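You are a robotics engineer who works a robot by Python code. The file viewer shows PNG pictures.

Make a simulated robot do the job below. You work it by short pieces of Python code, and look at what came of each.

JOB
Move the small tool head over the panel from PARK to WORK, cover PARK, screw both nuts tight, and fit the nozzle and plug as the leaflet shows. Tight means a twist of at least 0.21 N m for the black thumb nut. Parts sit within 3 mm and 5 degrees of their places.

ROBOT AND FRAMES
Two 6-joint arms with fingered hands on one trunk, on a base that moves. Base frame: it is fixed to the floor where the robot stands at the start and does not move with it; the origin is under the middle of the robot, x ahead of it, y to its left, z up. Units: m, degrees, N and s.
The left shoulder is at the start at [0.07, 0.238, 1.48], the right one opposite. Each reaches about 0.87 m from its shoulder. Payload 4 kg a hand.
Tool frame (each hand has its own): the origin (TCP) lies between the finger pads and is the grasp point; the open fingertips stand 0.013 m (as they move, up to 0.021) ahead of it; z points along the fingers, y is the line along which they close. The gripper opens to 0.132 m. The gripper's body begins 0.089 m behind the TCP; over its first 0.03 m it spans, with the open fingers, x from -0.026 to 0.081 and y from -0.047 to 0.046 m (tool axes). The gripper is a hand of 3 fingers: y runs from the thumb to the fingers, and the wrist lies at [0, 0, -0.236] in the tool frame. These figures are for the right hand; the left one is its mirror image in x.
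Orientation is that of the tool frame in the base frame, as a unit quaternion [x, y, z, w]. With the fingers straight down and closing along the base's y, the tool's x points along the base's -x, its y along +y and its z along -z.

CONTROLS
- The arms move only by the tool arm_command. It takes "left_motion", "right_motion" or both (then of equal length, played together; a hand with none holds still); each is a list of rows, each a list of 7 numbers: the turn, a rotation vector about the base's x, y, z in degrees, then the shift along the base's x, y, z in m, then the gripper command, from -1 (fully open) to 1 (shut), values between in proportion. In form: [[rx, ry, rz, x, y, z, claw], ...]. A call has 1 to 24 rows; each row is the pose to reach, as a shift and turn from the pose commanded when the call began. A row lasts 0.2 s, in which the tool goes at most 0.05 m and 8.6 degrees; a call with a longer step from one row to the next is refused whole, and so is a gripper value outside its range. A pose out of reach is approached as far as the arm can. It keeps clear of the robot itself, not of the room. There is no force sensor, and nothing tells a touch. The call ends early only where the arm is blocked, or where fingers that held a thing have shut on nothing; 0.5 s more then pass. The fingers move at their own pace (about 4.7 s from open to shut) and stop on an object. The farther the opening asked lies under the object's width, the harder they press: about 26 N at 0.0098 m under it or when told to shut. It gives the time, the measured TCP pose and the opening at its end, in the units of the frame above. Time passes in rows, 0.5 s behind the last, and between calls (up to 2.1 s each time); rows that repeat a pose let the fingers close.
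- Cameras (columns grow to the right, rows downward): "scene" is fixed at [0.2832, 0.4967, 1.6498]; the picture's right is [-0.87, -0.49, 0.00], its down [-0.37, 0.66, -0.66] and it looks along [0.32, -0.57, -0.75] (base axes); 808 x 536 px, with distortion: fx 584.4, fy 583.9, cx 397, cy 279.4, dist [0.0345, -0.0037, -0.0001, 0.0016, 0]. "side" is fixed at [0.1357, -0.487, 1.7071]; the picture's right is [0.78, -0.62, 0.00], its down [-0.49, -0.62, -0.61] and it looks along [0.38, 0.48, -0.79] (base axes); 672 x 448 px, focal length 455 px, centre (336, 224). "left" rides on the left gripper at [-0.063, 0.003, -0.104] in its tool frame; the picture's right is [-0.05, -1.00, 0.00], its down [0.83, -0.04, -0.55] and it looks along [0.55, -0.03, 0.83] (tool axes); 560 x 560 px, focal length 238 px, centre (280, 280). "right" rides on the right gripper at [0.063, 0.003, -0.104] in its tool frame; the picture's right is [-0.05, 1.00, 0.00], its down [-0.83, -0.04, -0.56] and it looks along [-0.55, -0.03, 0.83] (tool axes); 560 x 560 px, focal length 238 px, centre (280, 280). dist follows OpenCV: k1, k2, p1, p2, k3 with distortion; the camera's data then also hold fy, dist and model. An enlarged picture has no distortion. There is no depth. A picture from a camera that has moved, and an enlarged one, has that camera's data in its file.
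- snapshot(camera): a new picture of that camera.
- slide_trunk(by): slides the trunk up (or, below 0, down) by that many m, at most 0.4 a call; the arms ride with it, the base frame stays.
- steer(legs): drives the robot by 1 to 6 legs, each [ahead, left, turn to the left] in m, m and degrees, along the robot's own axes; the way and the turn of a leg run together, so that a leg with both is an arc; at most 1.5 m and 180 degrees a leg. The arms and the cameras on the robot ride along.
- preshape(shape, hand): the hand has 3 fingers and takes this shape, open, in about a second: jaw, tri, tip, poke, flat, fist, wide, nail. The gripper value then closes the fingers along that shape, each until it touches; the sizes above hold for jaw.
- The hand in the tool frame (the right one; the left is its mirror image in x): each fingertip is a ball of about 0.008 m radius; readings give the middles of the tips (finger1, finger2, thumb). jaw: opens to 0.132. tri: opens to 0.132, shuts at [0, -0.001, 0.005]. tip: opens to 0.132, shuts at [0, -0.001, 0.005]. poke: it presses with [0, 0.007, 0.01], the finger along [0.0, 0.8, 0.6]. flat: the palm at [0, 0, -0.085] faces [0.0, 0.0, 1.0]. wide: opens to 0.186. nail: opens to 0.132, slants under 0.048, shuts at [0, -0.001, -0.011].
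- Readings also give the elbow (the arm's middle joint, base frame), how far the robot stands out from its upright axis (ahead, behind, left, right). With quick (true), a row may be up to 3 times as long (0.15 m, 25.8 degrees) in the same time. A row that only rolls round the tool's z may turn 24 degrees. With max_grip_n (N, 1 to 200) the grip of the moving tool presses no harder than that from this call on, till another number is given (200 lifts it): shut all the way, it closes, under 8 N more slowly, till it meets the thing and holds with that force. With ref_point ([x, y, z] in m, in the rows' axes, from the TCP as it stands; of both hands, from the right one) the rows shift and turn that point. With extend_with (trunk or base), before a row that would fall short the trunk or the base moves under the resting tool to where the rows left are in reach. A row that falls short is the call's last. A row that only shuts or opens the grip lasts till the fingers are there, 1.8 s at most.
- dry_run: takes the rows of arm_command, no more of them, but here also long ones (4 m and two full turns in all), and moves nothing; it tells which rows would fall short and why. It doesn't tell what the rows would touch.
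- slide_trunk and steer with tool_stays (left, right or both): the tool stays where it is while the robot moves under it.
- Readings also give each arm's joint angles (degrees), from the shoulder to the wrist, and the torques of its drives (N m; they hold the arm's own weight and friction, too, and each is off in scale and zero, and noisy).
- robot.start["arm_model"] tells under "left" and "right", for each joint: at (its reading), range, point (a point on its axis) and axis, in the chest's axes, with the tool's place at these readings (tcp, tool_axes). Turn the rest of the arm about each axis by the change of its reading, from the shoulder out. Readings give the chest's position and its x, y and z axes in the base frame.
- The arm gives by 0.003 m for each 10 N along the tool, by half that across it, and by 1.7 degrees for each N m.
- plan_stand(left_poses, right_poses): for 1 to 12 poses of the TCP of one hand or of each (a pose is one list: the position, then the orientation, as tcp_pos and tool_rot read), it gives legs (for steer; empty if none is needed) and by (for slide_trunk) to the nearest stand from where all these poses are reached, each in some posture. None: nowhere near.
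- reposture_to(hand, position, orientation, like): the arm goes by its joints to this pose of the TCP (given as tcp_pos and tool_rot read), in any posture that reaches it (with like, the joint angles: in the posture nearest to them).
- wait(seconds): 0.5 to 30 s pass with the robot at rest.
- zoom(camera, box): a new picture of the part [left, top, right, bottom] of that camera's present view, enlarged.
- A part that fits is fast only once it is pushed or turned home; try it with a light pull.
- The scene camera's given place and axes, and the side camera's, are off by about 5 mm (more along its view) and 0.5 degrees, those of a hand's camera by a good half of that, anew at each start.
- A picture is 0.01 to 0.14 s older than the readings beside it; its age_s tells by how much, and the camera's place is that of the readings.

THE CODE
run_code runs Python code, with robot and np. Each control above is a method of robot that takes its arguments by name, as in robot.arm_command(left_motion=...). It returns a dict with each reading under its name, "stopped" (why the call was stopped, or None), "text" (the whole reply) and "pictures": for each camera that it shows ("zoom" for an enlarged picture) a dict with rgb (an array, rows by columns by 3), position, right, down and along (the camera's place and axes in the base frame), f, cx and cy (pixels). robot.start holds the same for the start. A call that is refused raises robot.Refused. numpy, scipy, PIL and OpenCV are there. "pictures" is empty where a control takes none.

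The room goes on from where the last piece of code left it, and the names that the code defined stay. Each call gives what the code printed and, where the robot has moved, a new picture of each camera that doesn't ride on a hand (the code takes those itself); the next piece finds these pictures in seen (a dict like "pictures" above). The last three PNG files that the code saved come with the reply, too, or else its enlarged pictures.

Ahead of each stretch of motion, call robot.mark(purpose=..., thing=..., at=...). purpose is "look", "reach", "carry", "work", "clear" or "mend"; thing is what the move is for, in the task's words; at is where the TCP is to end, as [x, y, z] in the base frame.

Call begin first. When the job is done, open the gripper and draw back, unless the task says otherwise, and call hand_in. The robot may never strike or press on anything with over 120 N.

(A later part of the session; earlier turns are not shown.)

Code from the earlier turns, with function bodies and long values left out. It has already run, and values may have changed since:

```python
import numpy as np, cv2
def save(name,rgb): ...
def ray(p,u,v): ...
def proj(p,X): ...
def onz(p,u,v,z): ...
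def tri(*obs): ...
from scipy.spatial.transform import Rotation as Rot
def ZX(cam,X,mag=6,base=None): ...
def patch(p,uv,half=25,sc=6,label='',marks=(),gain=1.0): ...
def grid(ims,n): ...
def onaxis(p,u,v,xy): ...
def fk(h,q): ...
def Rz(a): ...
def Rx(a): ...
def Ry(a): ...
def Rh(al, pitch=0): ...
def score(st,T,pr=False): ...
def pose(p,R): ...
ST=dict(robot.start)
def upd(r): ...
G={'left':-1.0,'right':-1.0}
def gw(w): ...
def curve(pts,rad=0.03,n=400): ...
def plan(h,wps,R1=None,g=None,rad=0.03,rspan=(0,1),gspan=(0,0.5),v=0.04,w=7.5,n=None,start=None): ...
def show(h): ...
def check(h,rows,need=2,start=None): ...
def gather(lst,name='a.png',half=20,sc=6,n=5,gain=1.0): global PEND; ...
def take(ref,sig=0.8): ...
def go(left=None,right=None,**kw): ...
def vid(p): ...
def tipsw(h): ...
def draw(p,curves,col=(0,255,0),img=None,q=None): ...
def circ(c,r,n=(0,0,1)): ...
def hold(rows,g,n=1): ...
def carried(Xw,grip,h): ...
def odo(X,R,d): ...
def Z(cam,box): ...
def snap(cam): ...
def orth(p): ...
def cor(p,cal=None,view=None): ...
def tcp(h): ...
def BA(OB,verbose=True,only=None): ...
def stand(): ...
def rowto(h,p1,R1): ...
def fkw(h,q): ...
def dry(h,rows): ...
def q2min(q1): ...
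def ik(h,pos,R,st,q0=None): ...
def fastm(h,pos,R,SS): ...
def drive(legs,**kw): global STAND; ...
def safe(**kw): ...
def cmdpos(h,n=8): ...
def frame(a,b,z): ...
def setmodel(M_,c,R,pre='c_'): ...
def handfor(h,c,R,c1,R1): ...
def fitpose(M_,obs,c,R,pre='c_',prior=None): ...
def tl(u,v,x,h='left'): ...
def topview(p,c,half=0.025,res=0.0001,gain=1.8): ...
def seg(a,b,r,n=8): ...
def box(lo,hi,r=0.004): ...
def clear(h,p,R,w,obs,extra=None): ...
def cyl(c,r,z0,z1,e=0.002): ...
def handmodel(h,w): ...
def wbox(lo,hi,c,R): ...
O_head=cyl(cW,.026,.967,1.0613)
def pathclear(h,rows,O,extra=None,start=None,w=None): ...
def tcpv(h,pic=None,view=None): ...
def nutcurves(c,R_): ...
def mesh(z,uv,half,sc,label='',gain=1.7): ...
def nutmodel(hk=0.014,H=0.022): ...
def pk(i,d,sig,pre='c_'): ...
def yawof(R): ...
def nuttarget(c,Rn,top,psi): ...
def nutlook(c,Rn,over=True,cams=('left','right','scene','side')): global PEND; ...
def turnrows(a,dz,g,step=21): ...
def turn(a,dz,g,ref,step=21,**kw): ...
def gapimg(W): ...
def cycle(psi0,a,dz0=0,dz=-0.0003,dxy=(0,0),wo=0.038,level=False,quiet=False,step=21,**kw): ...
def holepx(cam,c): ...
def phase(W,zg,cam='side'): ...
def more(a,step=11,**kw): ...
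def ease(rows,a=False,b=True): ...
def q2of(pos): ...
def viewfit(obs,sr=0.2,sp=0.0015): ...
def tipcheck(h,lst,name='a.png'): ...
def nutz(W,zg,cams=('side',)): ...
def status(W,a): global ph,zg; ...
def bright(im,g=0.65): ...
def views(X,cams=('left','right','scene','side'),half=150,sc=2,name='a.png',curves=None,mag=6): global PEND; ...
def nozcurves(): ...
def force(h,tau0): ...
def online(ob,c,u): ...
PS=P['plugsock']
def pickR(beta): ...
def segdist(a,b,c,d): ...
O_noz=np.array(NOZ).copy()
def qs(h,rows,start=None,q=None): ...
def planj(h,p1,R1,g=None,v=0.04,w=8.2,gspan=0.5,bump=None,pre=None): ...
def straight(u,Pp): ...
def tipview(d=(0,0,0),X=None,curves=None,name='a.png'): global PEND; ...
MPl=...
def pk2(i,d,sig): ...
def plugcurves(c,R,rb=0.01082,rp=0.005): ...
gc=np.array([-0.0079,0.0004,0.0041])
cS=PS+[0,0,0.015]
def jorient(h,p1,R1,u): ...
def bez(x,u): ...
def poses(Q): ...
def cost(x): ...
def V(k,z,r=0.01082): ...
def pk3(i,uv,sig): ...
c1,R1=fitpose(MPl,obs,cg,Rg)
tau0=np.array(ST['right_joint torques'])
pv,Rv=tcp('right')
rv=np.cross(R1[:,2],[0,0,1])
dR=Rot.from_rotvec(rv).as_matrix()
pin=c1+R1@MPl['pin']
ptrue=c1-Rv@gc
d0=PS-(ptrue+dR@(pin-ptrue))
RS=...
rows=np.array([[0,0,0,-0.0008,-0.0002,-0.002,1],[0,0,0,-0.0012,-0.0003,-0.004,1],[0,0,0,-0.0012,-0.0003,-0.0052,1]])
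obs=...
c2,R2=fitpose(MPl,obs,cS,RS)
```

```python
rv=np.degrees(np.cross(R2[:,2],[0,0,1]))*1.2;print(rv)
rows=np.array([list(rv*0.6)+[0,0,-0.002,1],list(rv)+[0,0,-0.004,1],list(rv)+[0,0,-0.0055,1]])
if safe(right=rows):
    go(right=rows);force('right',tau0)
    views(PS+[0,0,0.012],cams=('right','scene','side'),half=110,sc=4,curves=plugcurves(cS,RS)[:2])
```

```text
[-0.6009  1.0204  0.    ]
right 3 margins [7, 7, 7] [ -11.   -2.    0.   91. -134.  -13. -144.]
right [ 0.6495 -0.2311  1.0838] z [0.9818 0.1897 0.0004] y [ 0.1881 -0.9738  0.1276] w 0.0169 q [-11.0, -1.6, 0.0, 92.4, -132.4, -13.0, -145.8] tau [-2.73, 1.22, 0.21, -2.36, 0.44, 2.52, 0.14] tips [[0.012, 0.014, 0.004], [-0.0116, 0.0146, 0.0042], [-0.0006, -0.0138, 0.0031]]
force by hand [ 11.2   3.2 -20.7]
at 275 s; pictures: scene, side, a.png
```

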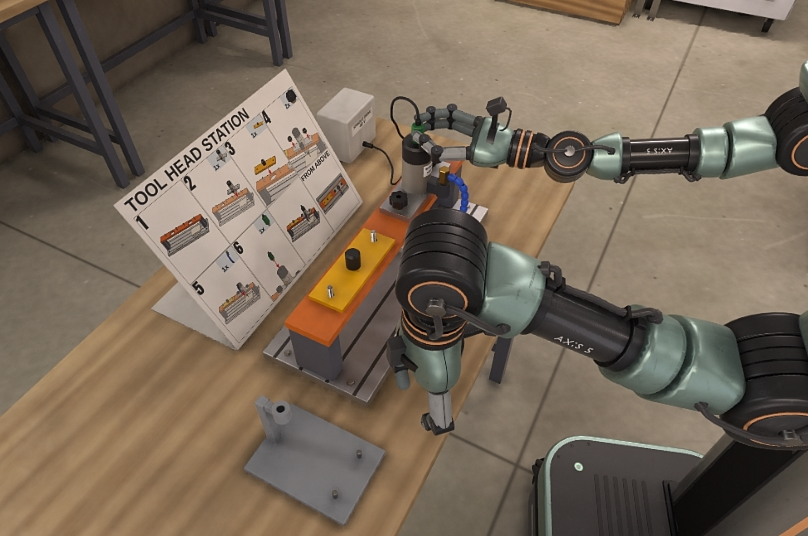

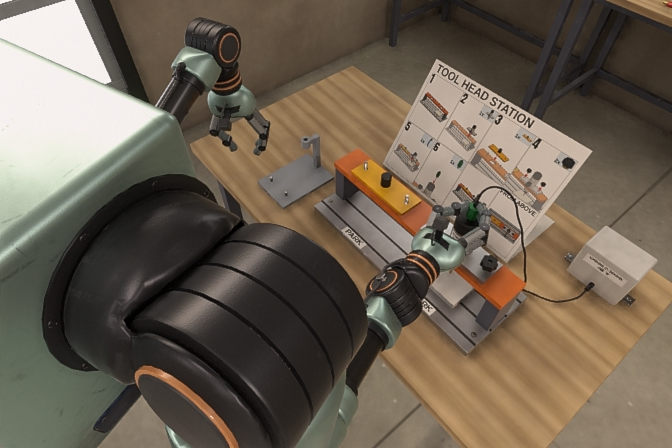

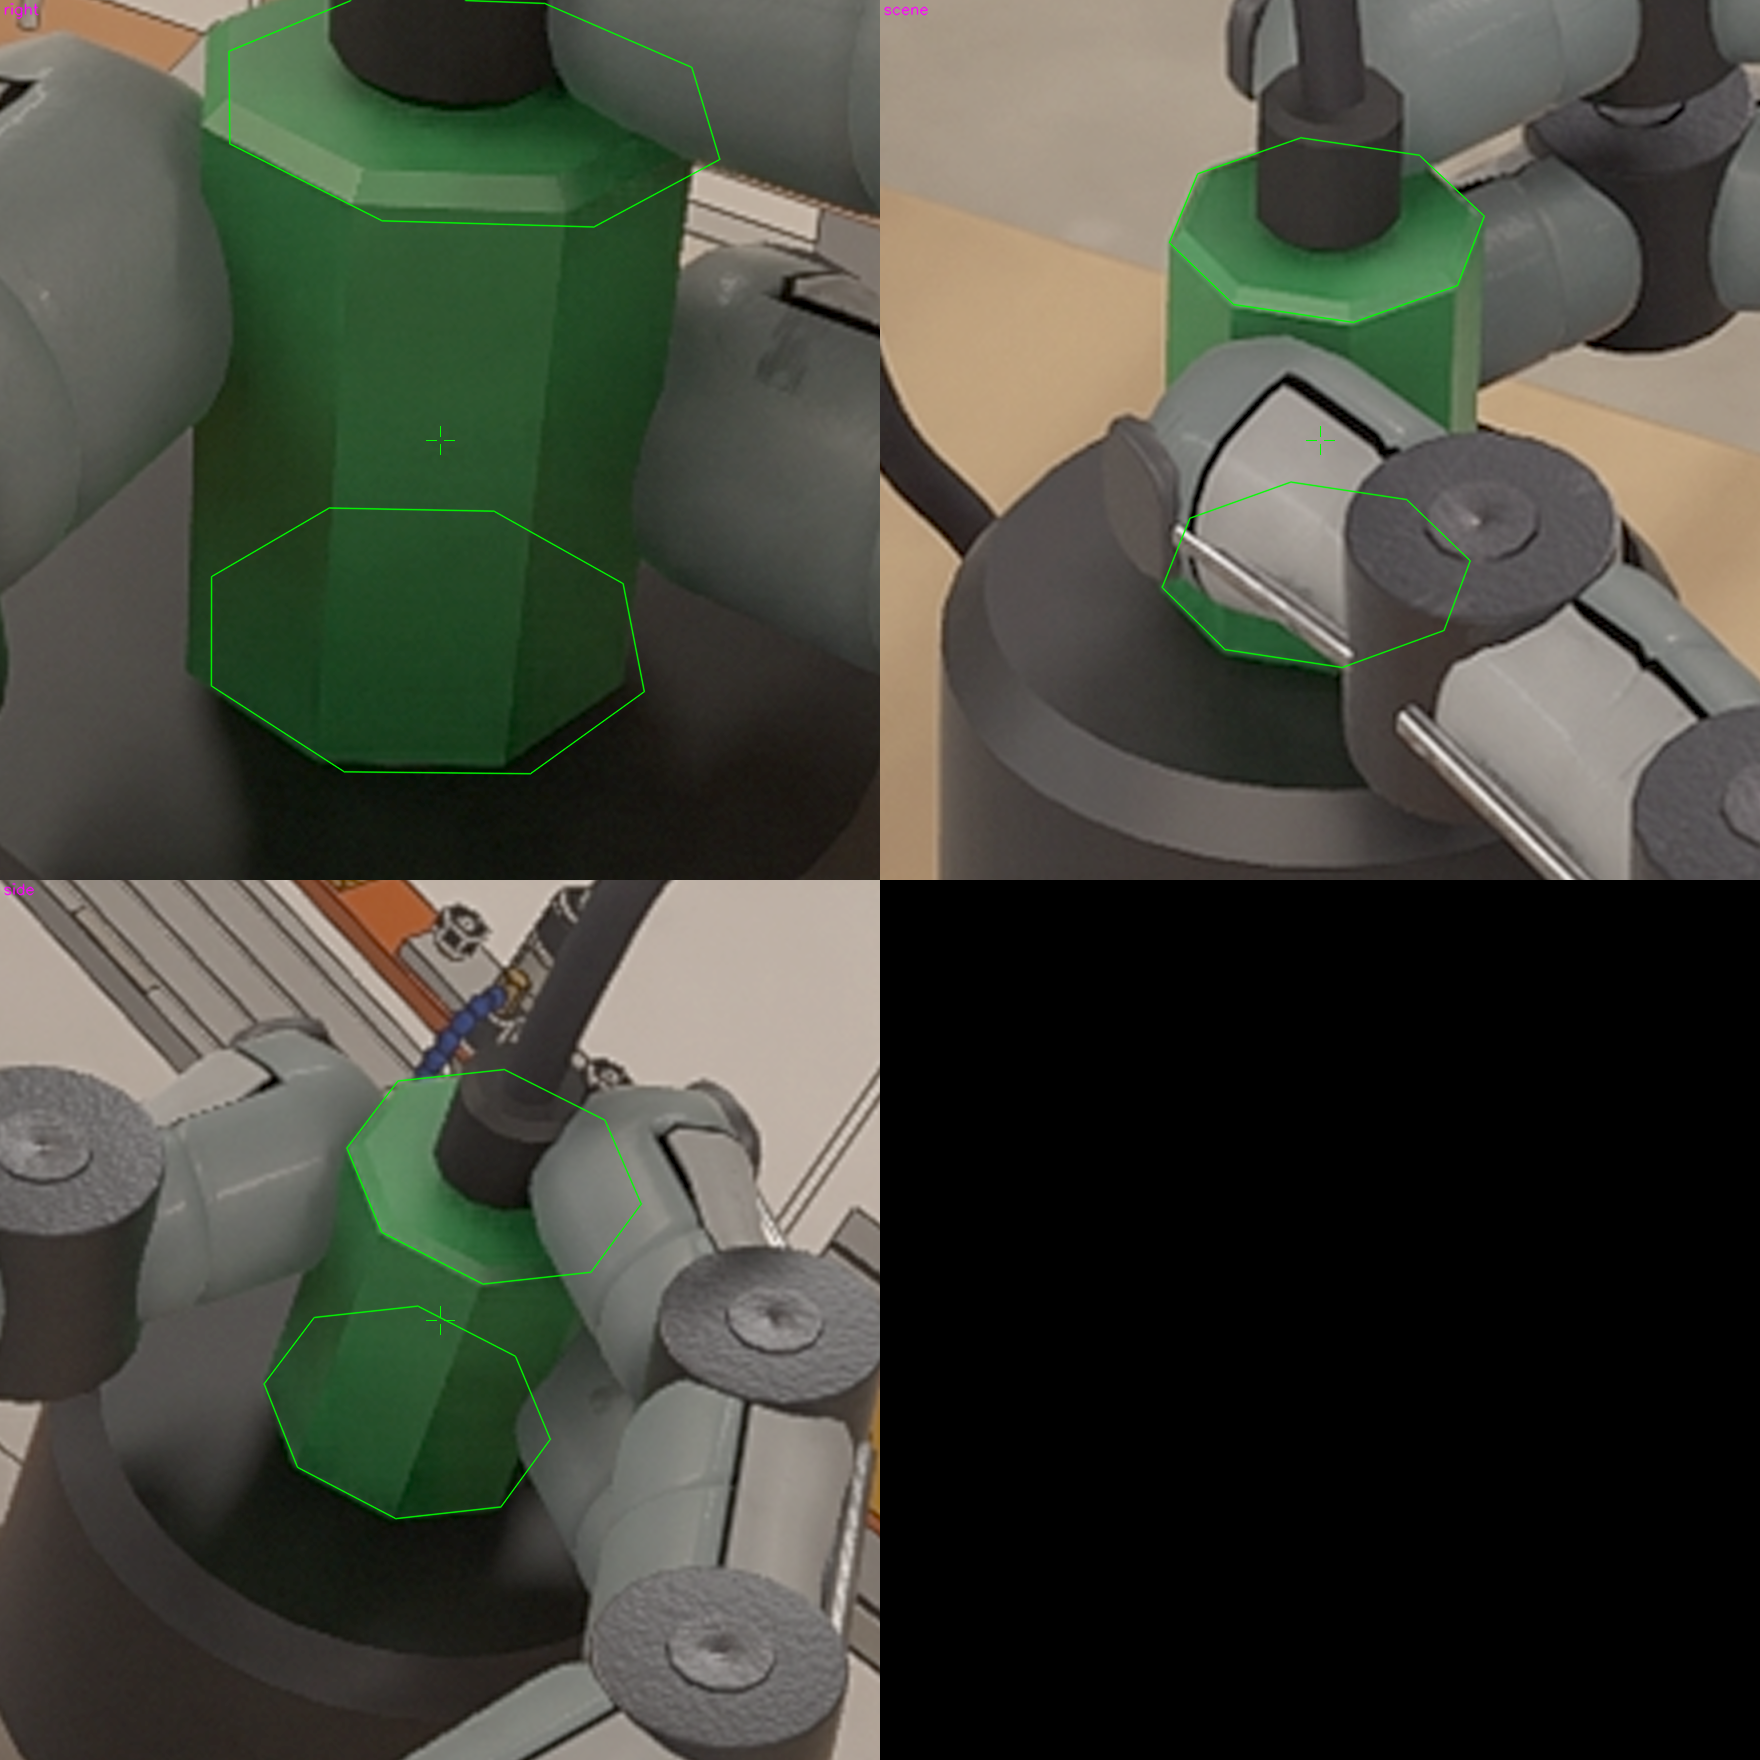

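```python
e=np.r_[-rv,0.001,0.0003,0.0117]
rows=np.array([np.r_[e*0.4,1],np.r_[e*0.8,1],np.r_[e+[0,0,0,0,0,0.001],1],np.r_[e+[0,0,0,0,0,0.0022],1]])
if safe(right=rows):
    go(right=rows);force('right',tau0)
    views(PS+[0,0,0.012],cams=('right','scene','side'),half=110,sc=4,curves=plugcurves(cS,RS)[:2])
```

```text
right 4 margins [8, 8, 8, 8] [ -11.   -1.    0.   94. -130.  -13. -148.]
right [ 0.65  -0.231  1.085] z [0.981  0.1938 0.0006] y [ 0.1923 -0.9735  0.1234] w 0.0165 q [-11.6, -1.6, 0.0, 93.4, -132.8, -12.6, -145.2] tau [4.36, 2.08, 0.22, 11.85, -0.15, -2.07, 0.16] tips [[0.0122, 0.0129, 0.0037], [-0.0116, 0.0146, 0.0042], [0.0002, -0.0148, 0.0029]]
force by hand [-2.9 -1.9  6.7]
at 276 s; pictures: scene, side, a.png
```

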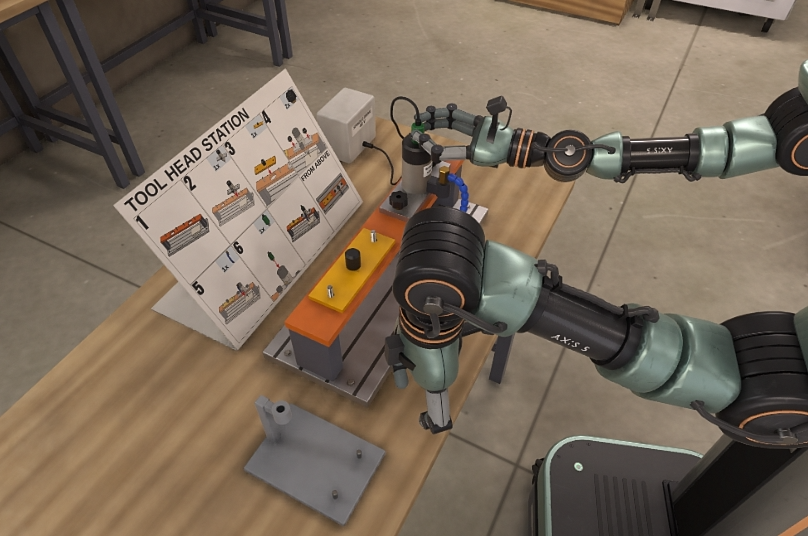

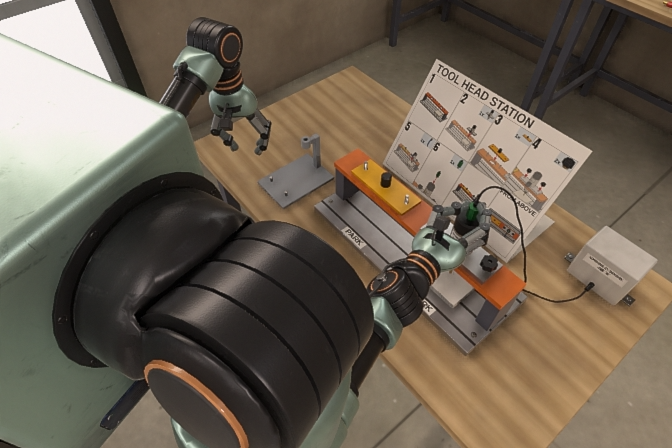

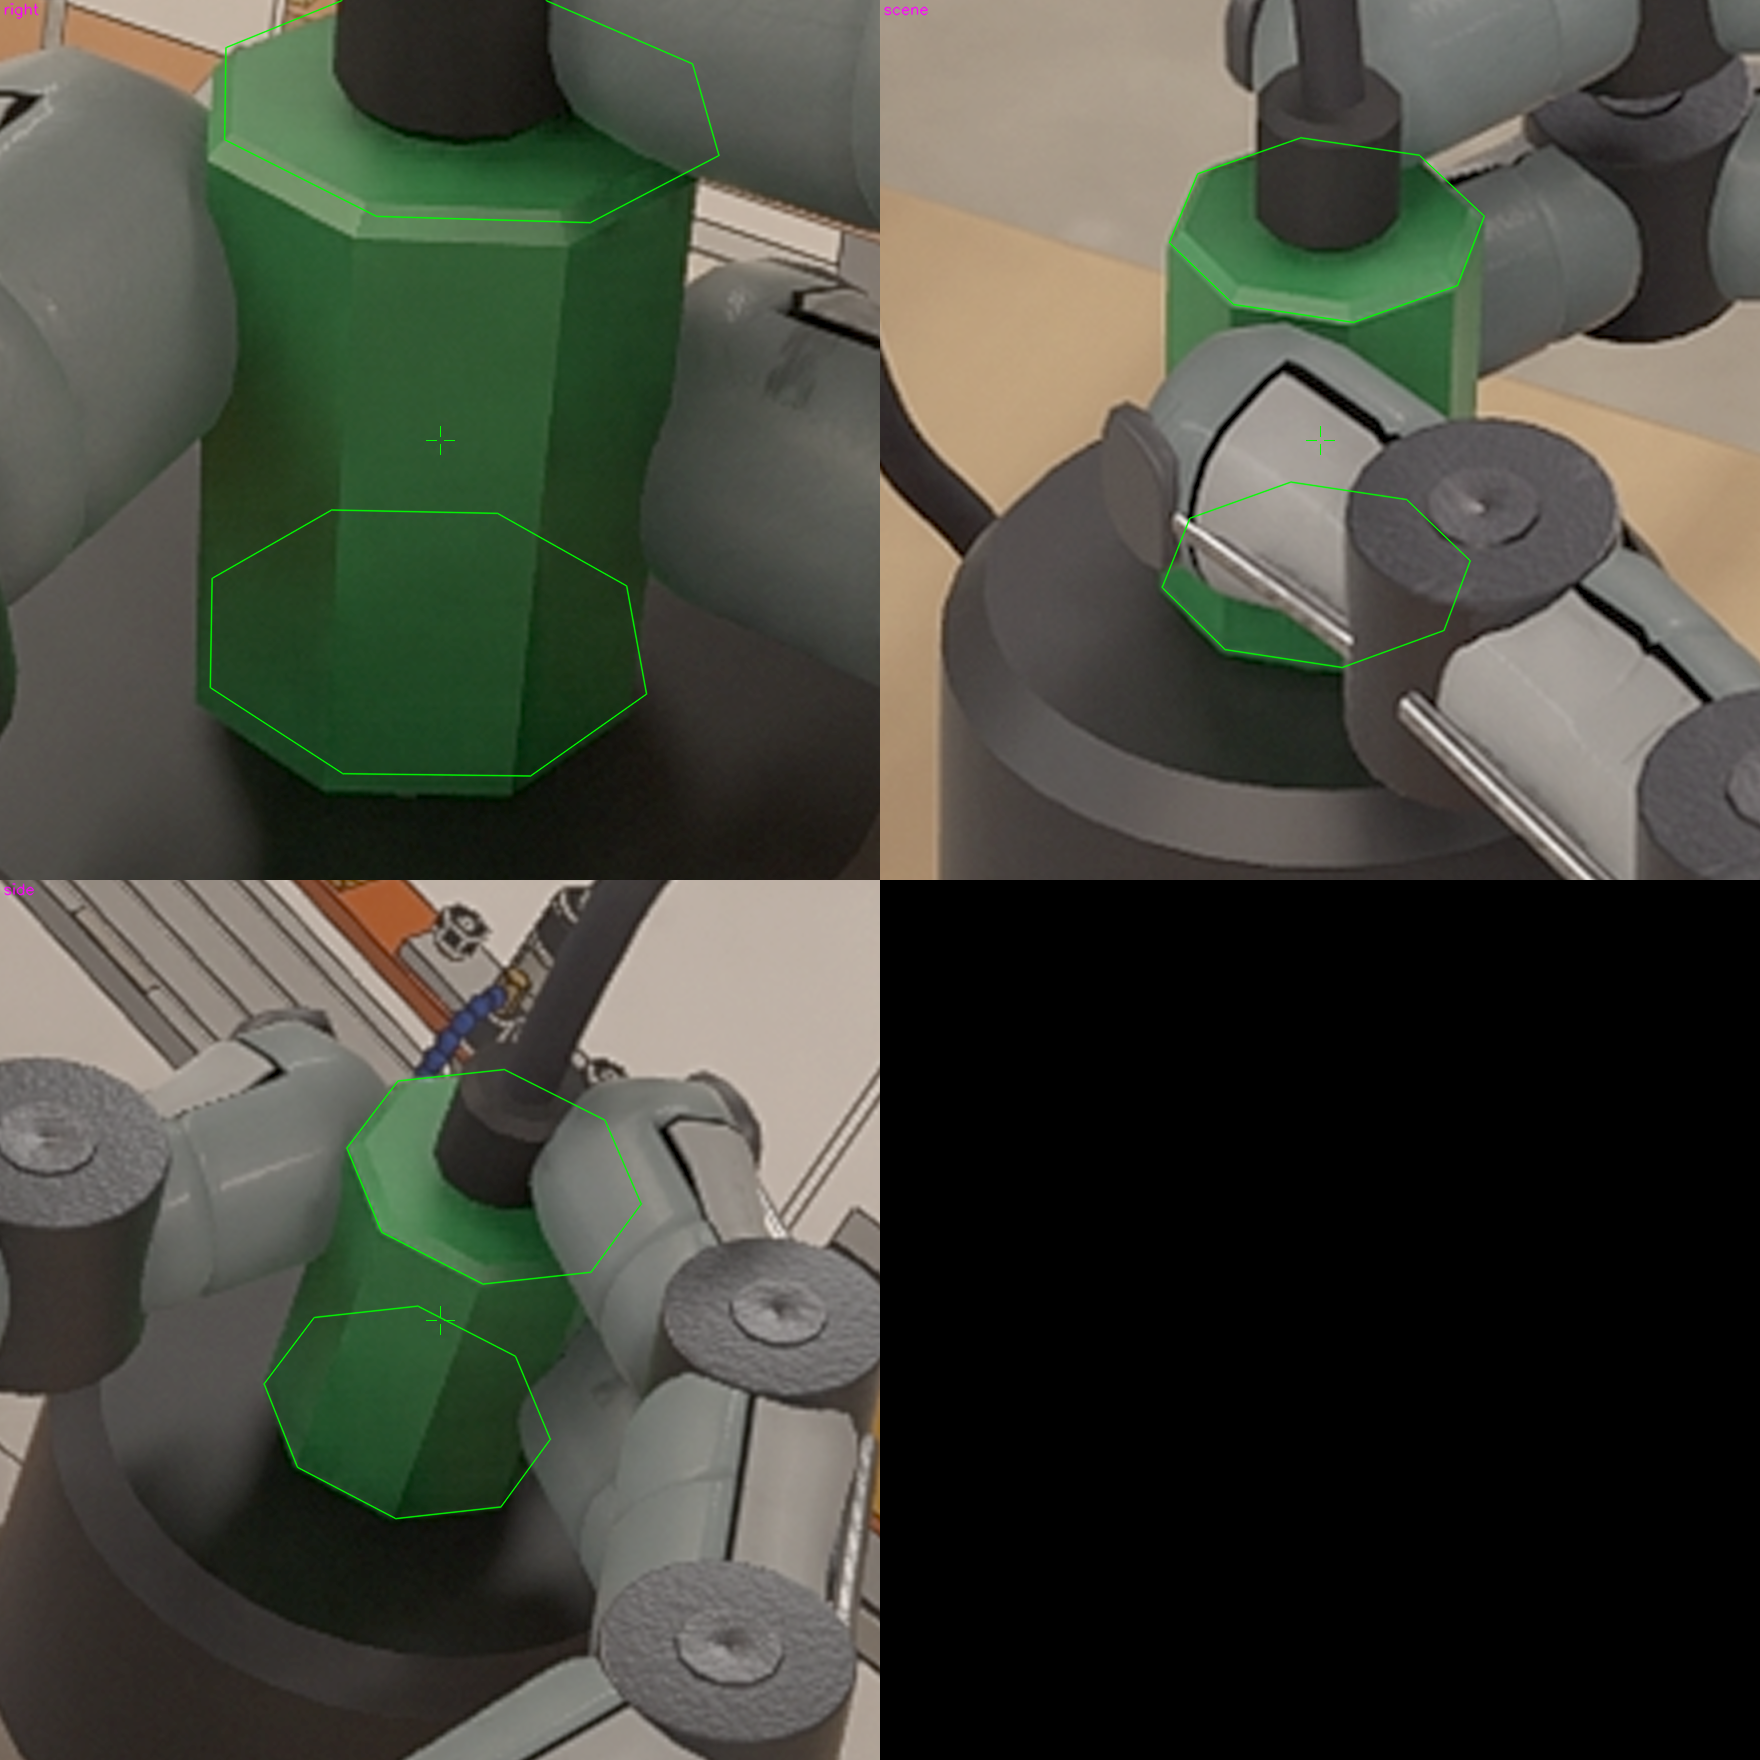

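```python
pv,Rv=tcp('right');g=gw(0.045)
O_plug=np.array([list(cS+[0,0,z])+[r] for z,r in((-0.008,0.011),(0,0.011),(0.008,0.011),(0.02,0.005),(0.03,0.003))])
pe=np.array([0.515,-0.315,1.088]);G0=G['right'];G['right']=g
bk=plan('right',[pv-0.055*Rv[:,2]+[0,-0.003,0.002],pe],Rz(-10)@Rv,gw(0.07),rad=0.03,rspan=(0.25,1),gspan=(0,0.8),v=0.025);G['right']=G0
rows=np.vstack([[0,0,0,0,0,0,g],bk]);qs('right',rows)
a=pathclear('right',rows,O_plug,w=0.045);b=pathclear('right',rows,O_head,w=0.045);c=pathclear('right',rows,O_noz,np.array([[-0.035,0,-0.11,0.018]]),w=0.045)
if safe(right=rows) and a>4 and b>1 and c>8:
    robot.mark(purpose='clear',thing='plug',at=pe.tolist())
    go(right=rows)
    views(PS+[0,0,0.012],cams=('right','scene','side'),half=110,sc=4,curves=plugcurves(cS,RS)[:2])
```

```text
8 [ -11.   -1.    0.   93. -132.  -13. -146.] [ 0.418 -0.277  1.085]
7 [ -13.   -2.    0.   95. -133.  -13. -145.] [ 0.407 -0.28   1.085]
7 [ -17.   -2.    0.   98. -136.  -13. -143.] [ 0.385 -0.286  1.086]
6 [ -21.   -3.    0.  101. -136.  -14. -143.] [ 0.362 -0.289  1.087]
5 [ -25.   -4.    0.  104. -135.  -16. -144.] [ 0.342 -0.294  1.087]
5 [ -28.   -4.    0.  106. -135.  -18. -145.] [ 0.324 -0.302  1.087]
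5 [ -31.   -4.    0.  108. -134.  -21. -145.] [ 0.305 -0.309  1.087]
5 [ -35.   -4.    0.  109. -134.  -23. -144.] [ 0.288 -0.316  1.088]
5 [ -36.   -4.    0.  110. -134.  -24. -144.] [ 0.279 -0.32   1.088]
clear mm [11, 13, 25, 40, 56, 74, 93, 114, 124]
clear mm [9, 10, 19, 33, 48, 64, 83, 102, 112]
clear mm [32, 40, 53, 55, 57, 65, 72, 85, 92]
right 9 margins [8, 7, 7, 6, 5, 5, 5, 5, 5] [ -36.   -4.    0.  110. -134.  -24. -144.]
right [ 0.5158 -0.315   1.0898] z [ 0.9998  0.0176 -0.0012] y [ 0.0176 -0.9921  0.1242] w 0.0686 q [-36.6, -4.6, 0.0, 110.9, -133.7, -23.7, -144.7] tau [-1.66, 0.78, 0.21, 6.81, -0.23, -1.05, 0.17] tips [[0.012, 0.0422, 0.0047], [-0.012, 0.0413, 0.0045], [0.0003, -0.0438, 0.0037]]
at 279 s; pictures: scene, side, a.png
```

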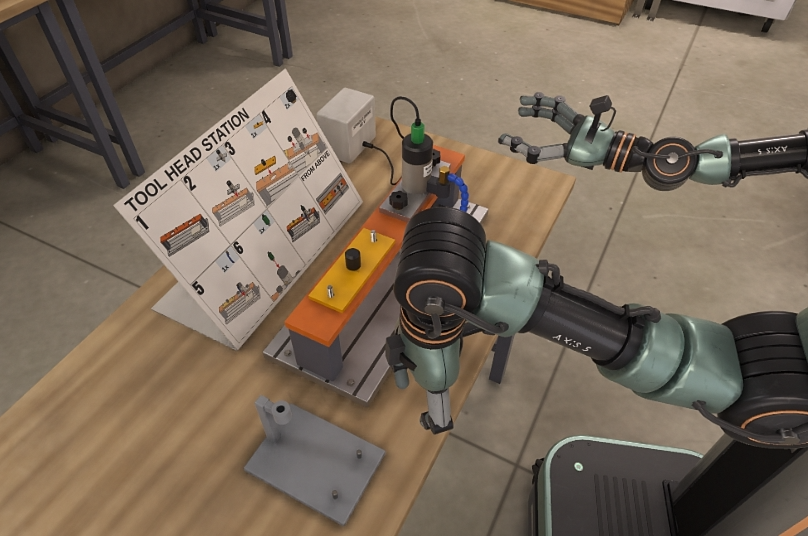

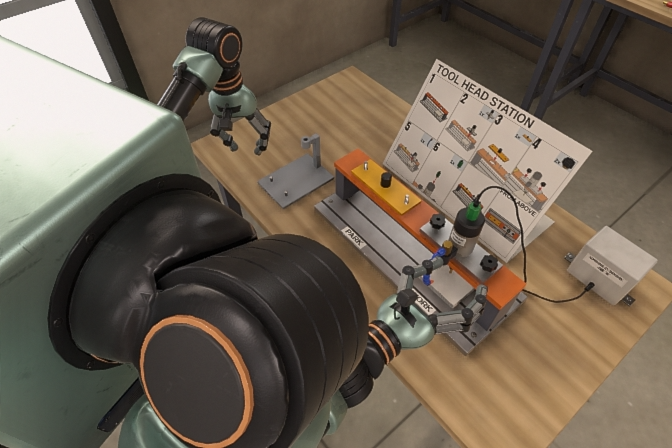

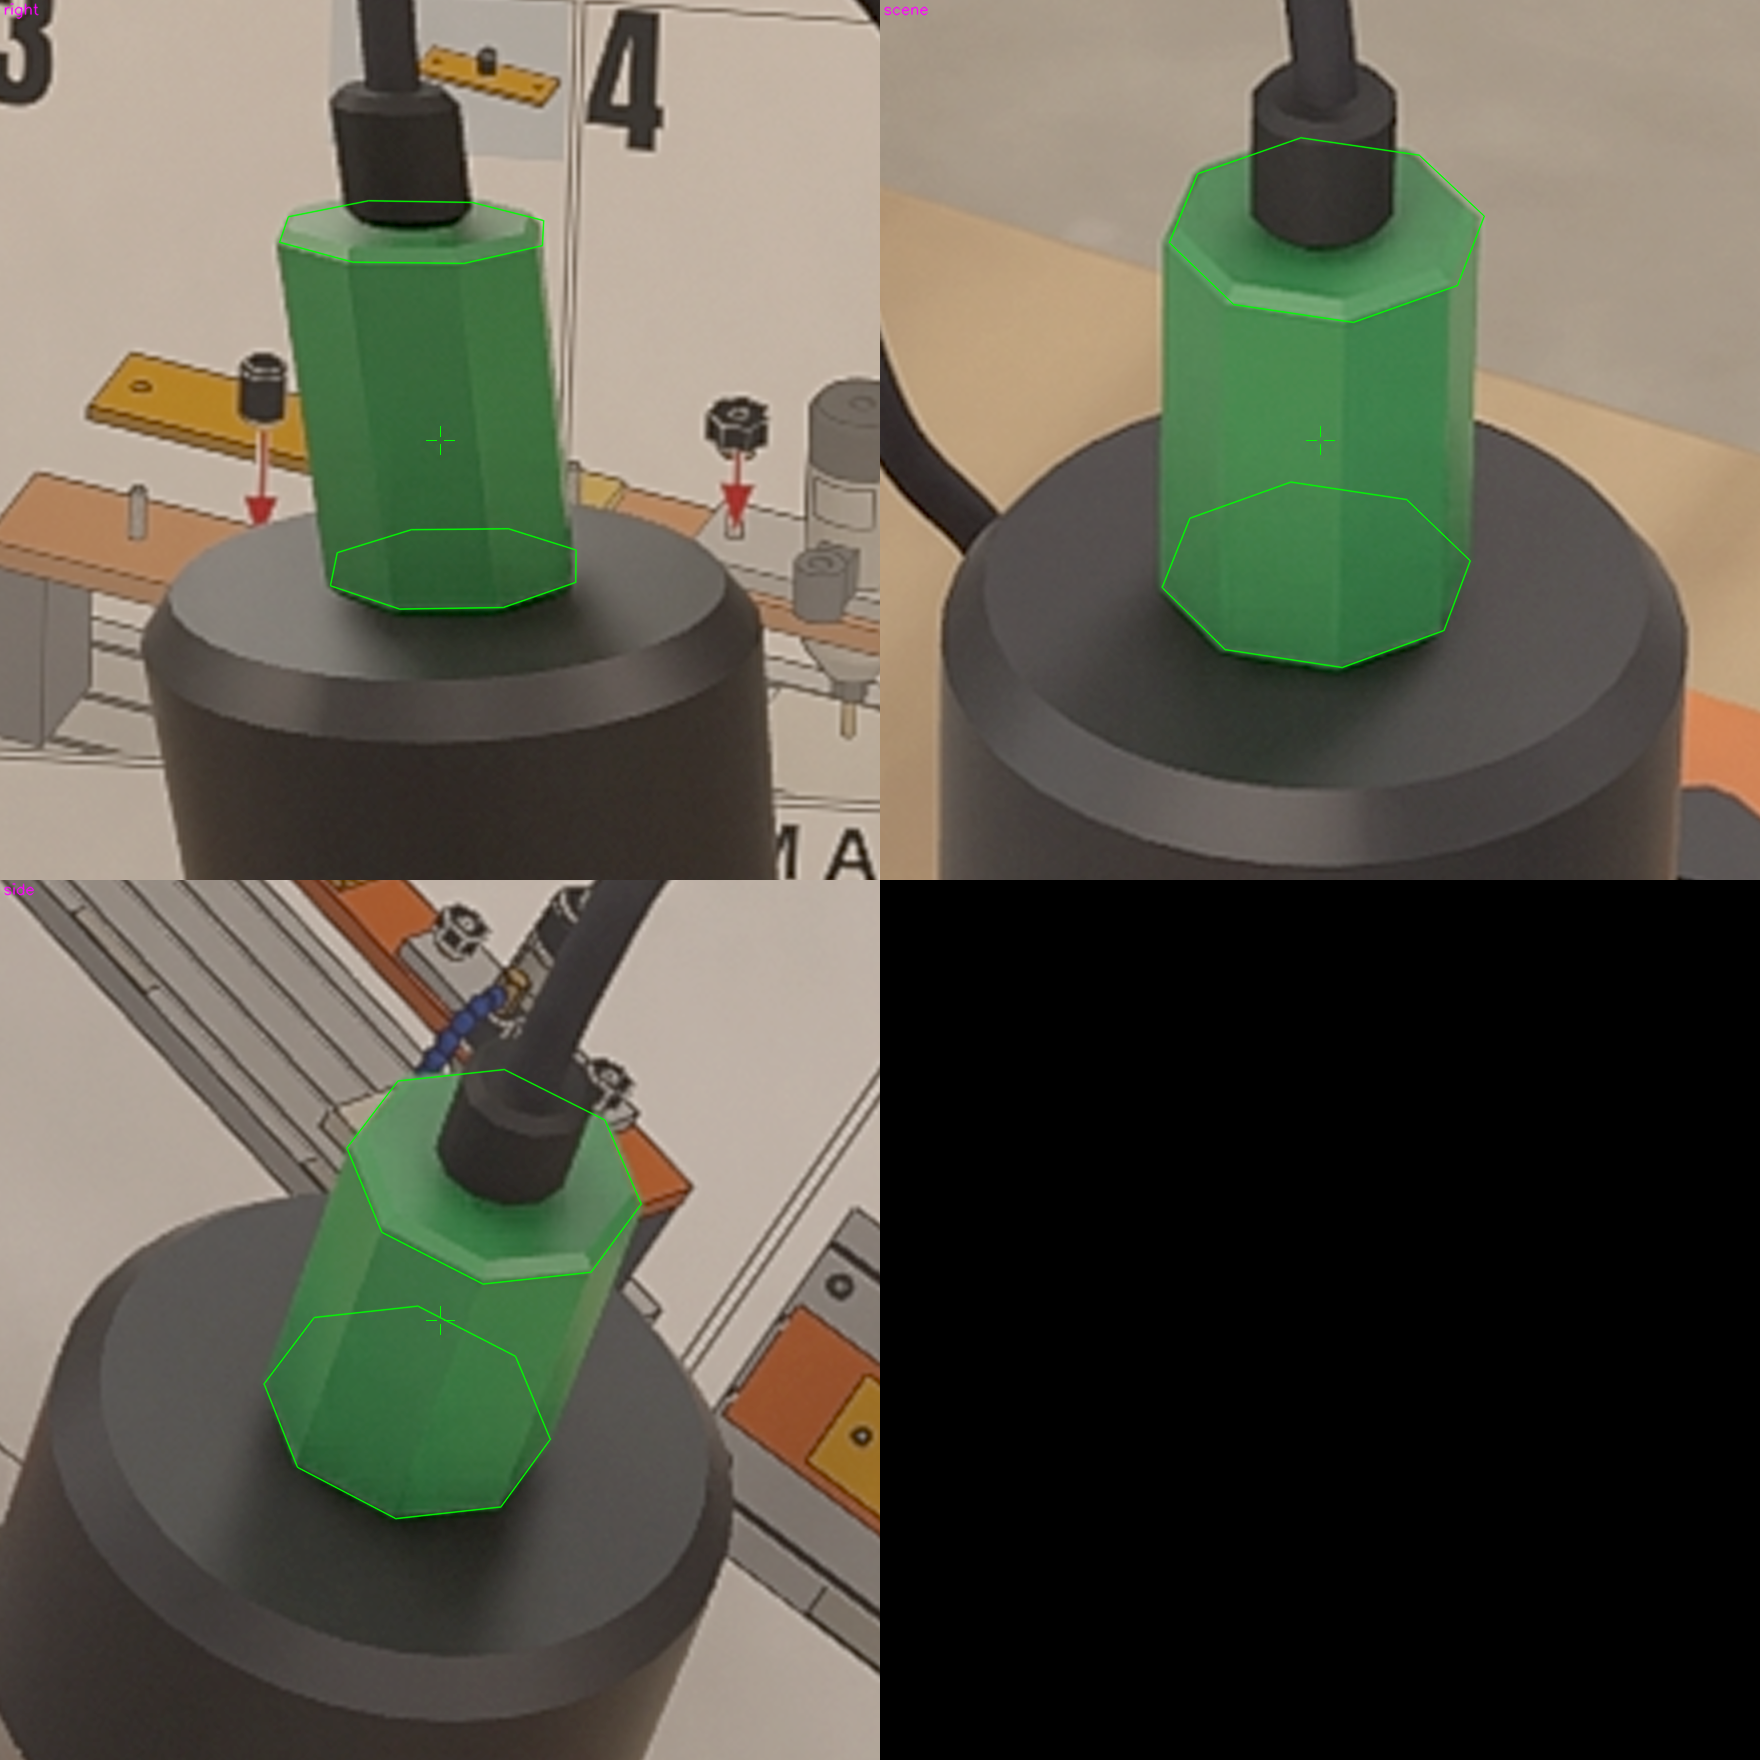

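```python
gather([('scene',k) for k in ('c_cov_nl','c_cov_fl','c_cov_nr','c_cov_fr','c_hp_fl','c_top')]+[('side',k) for k in ('c_cov_nl','c_cov_fr','c_hp_nl','c_hp_nr','c_hp_fr','c_top')],n=6,half=30,sc=4)
save('b.png',cv2.resize(Z('right',[70,130,390,450])['rgb'],None,fx=2,fy=2,interpolation=cv2.INTER_CUBIC))
save('c.png',cv2.resize(Z('side',[320,140,620,340])['rgb'],None,fx=2,fy=2,interpolation=cv2.INTER_CUBIC))
```

```text
at 279 s; pictures: a.png, b.png, c.png
```

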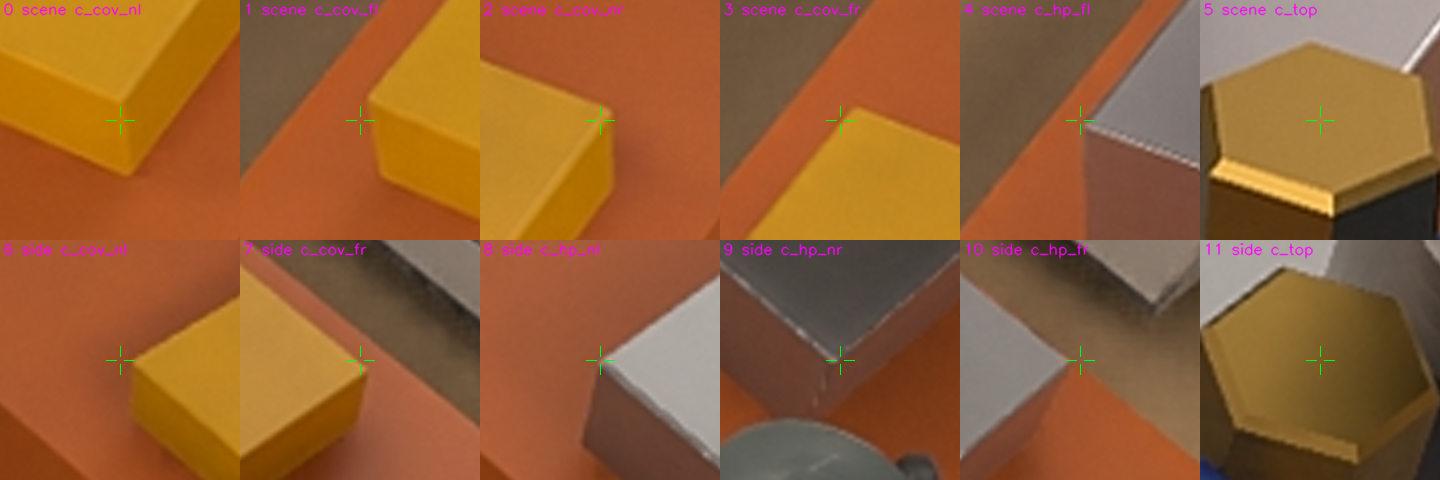

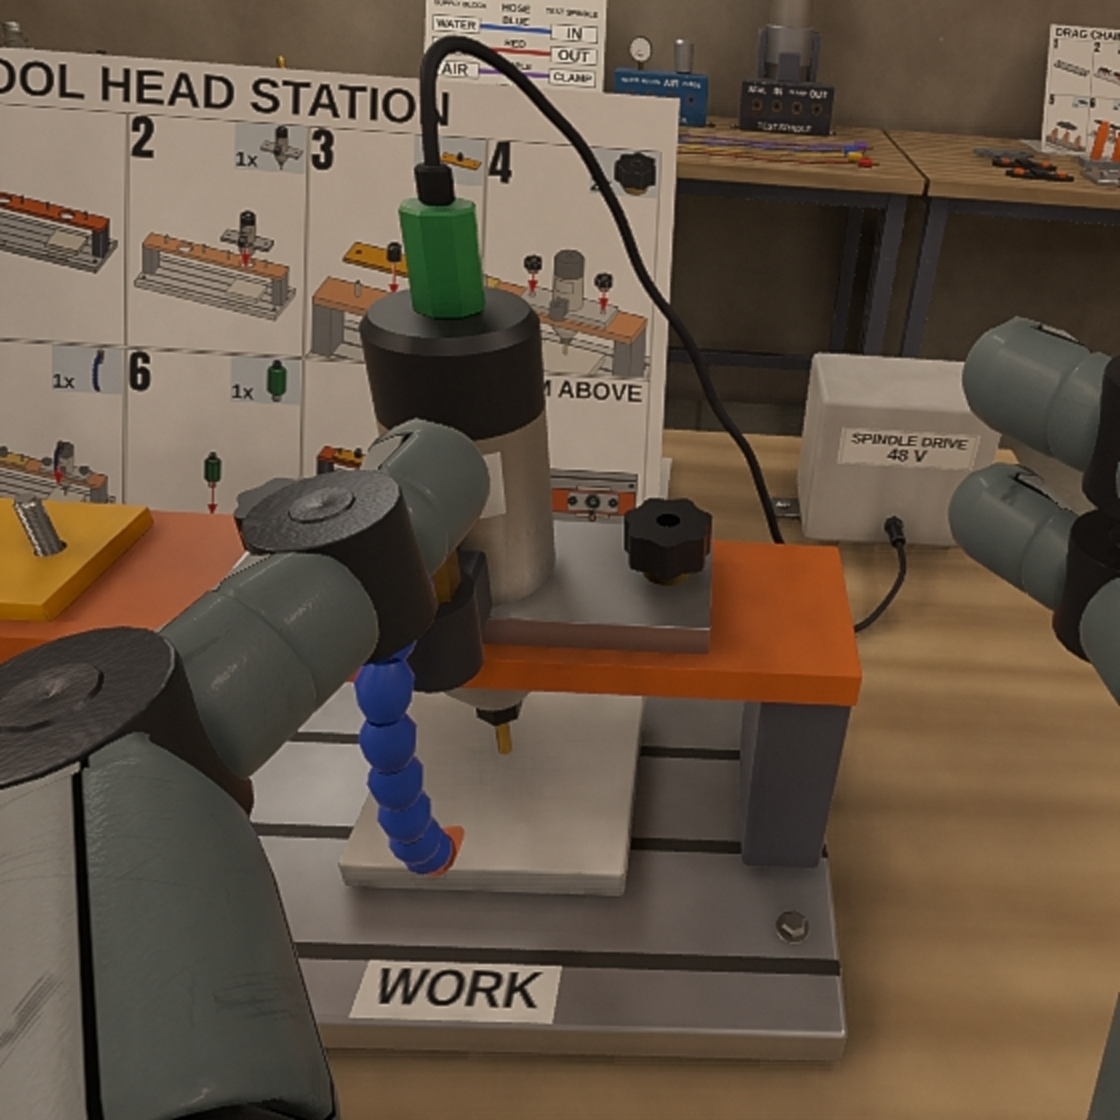

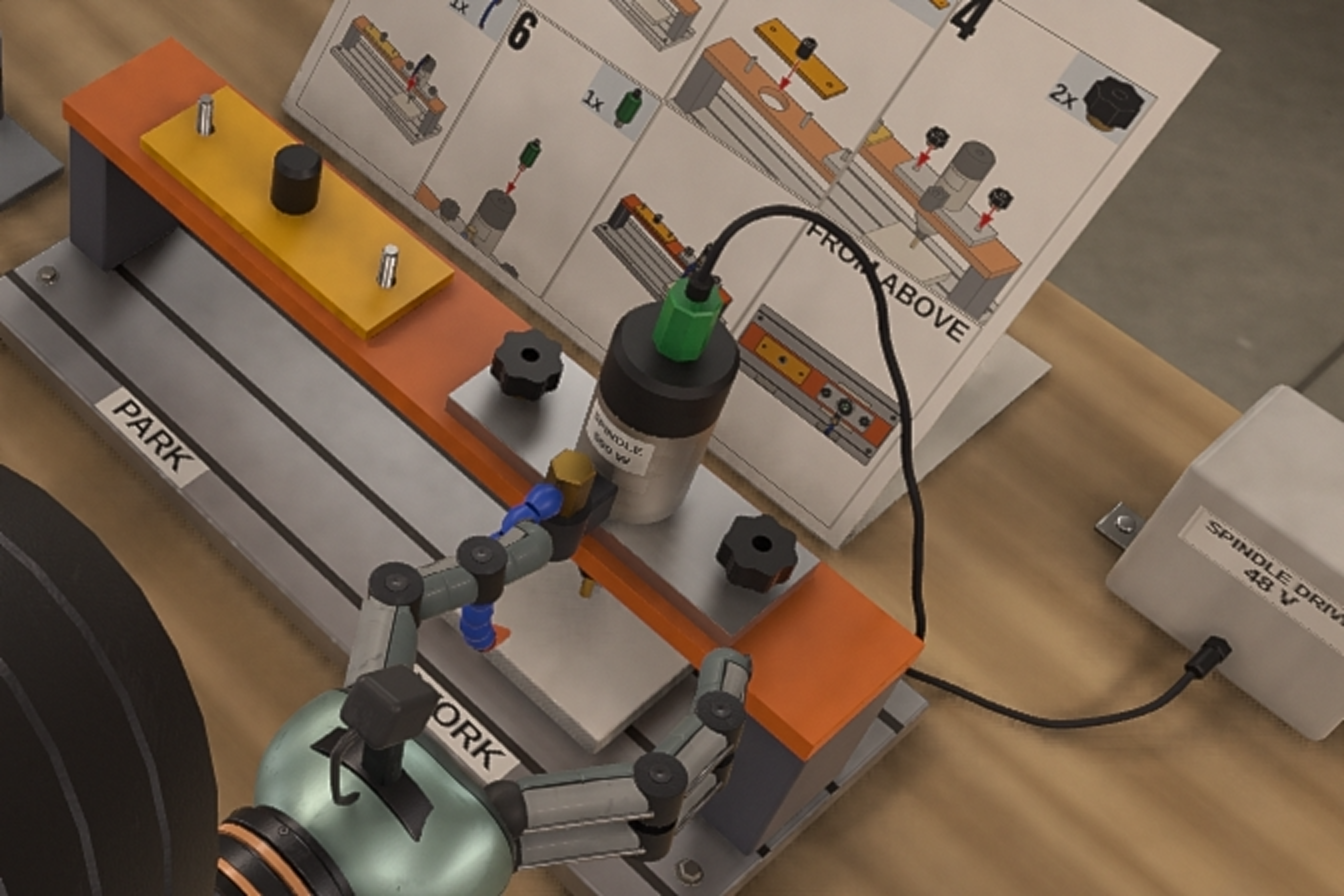

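Request:
hand_in()

```text
Handed in.
```

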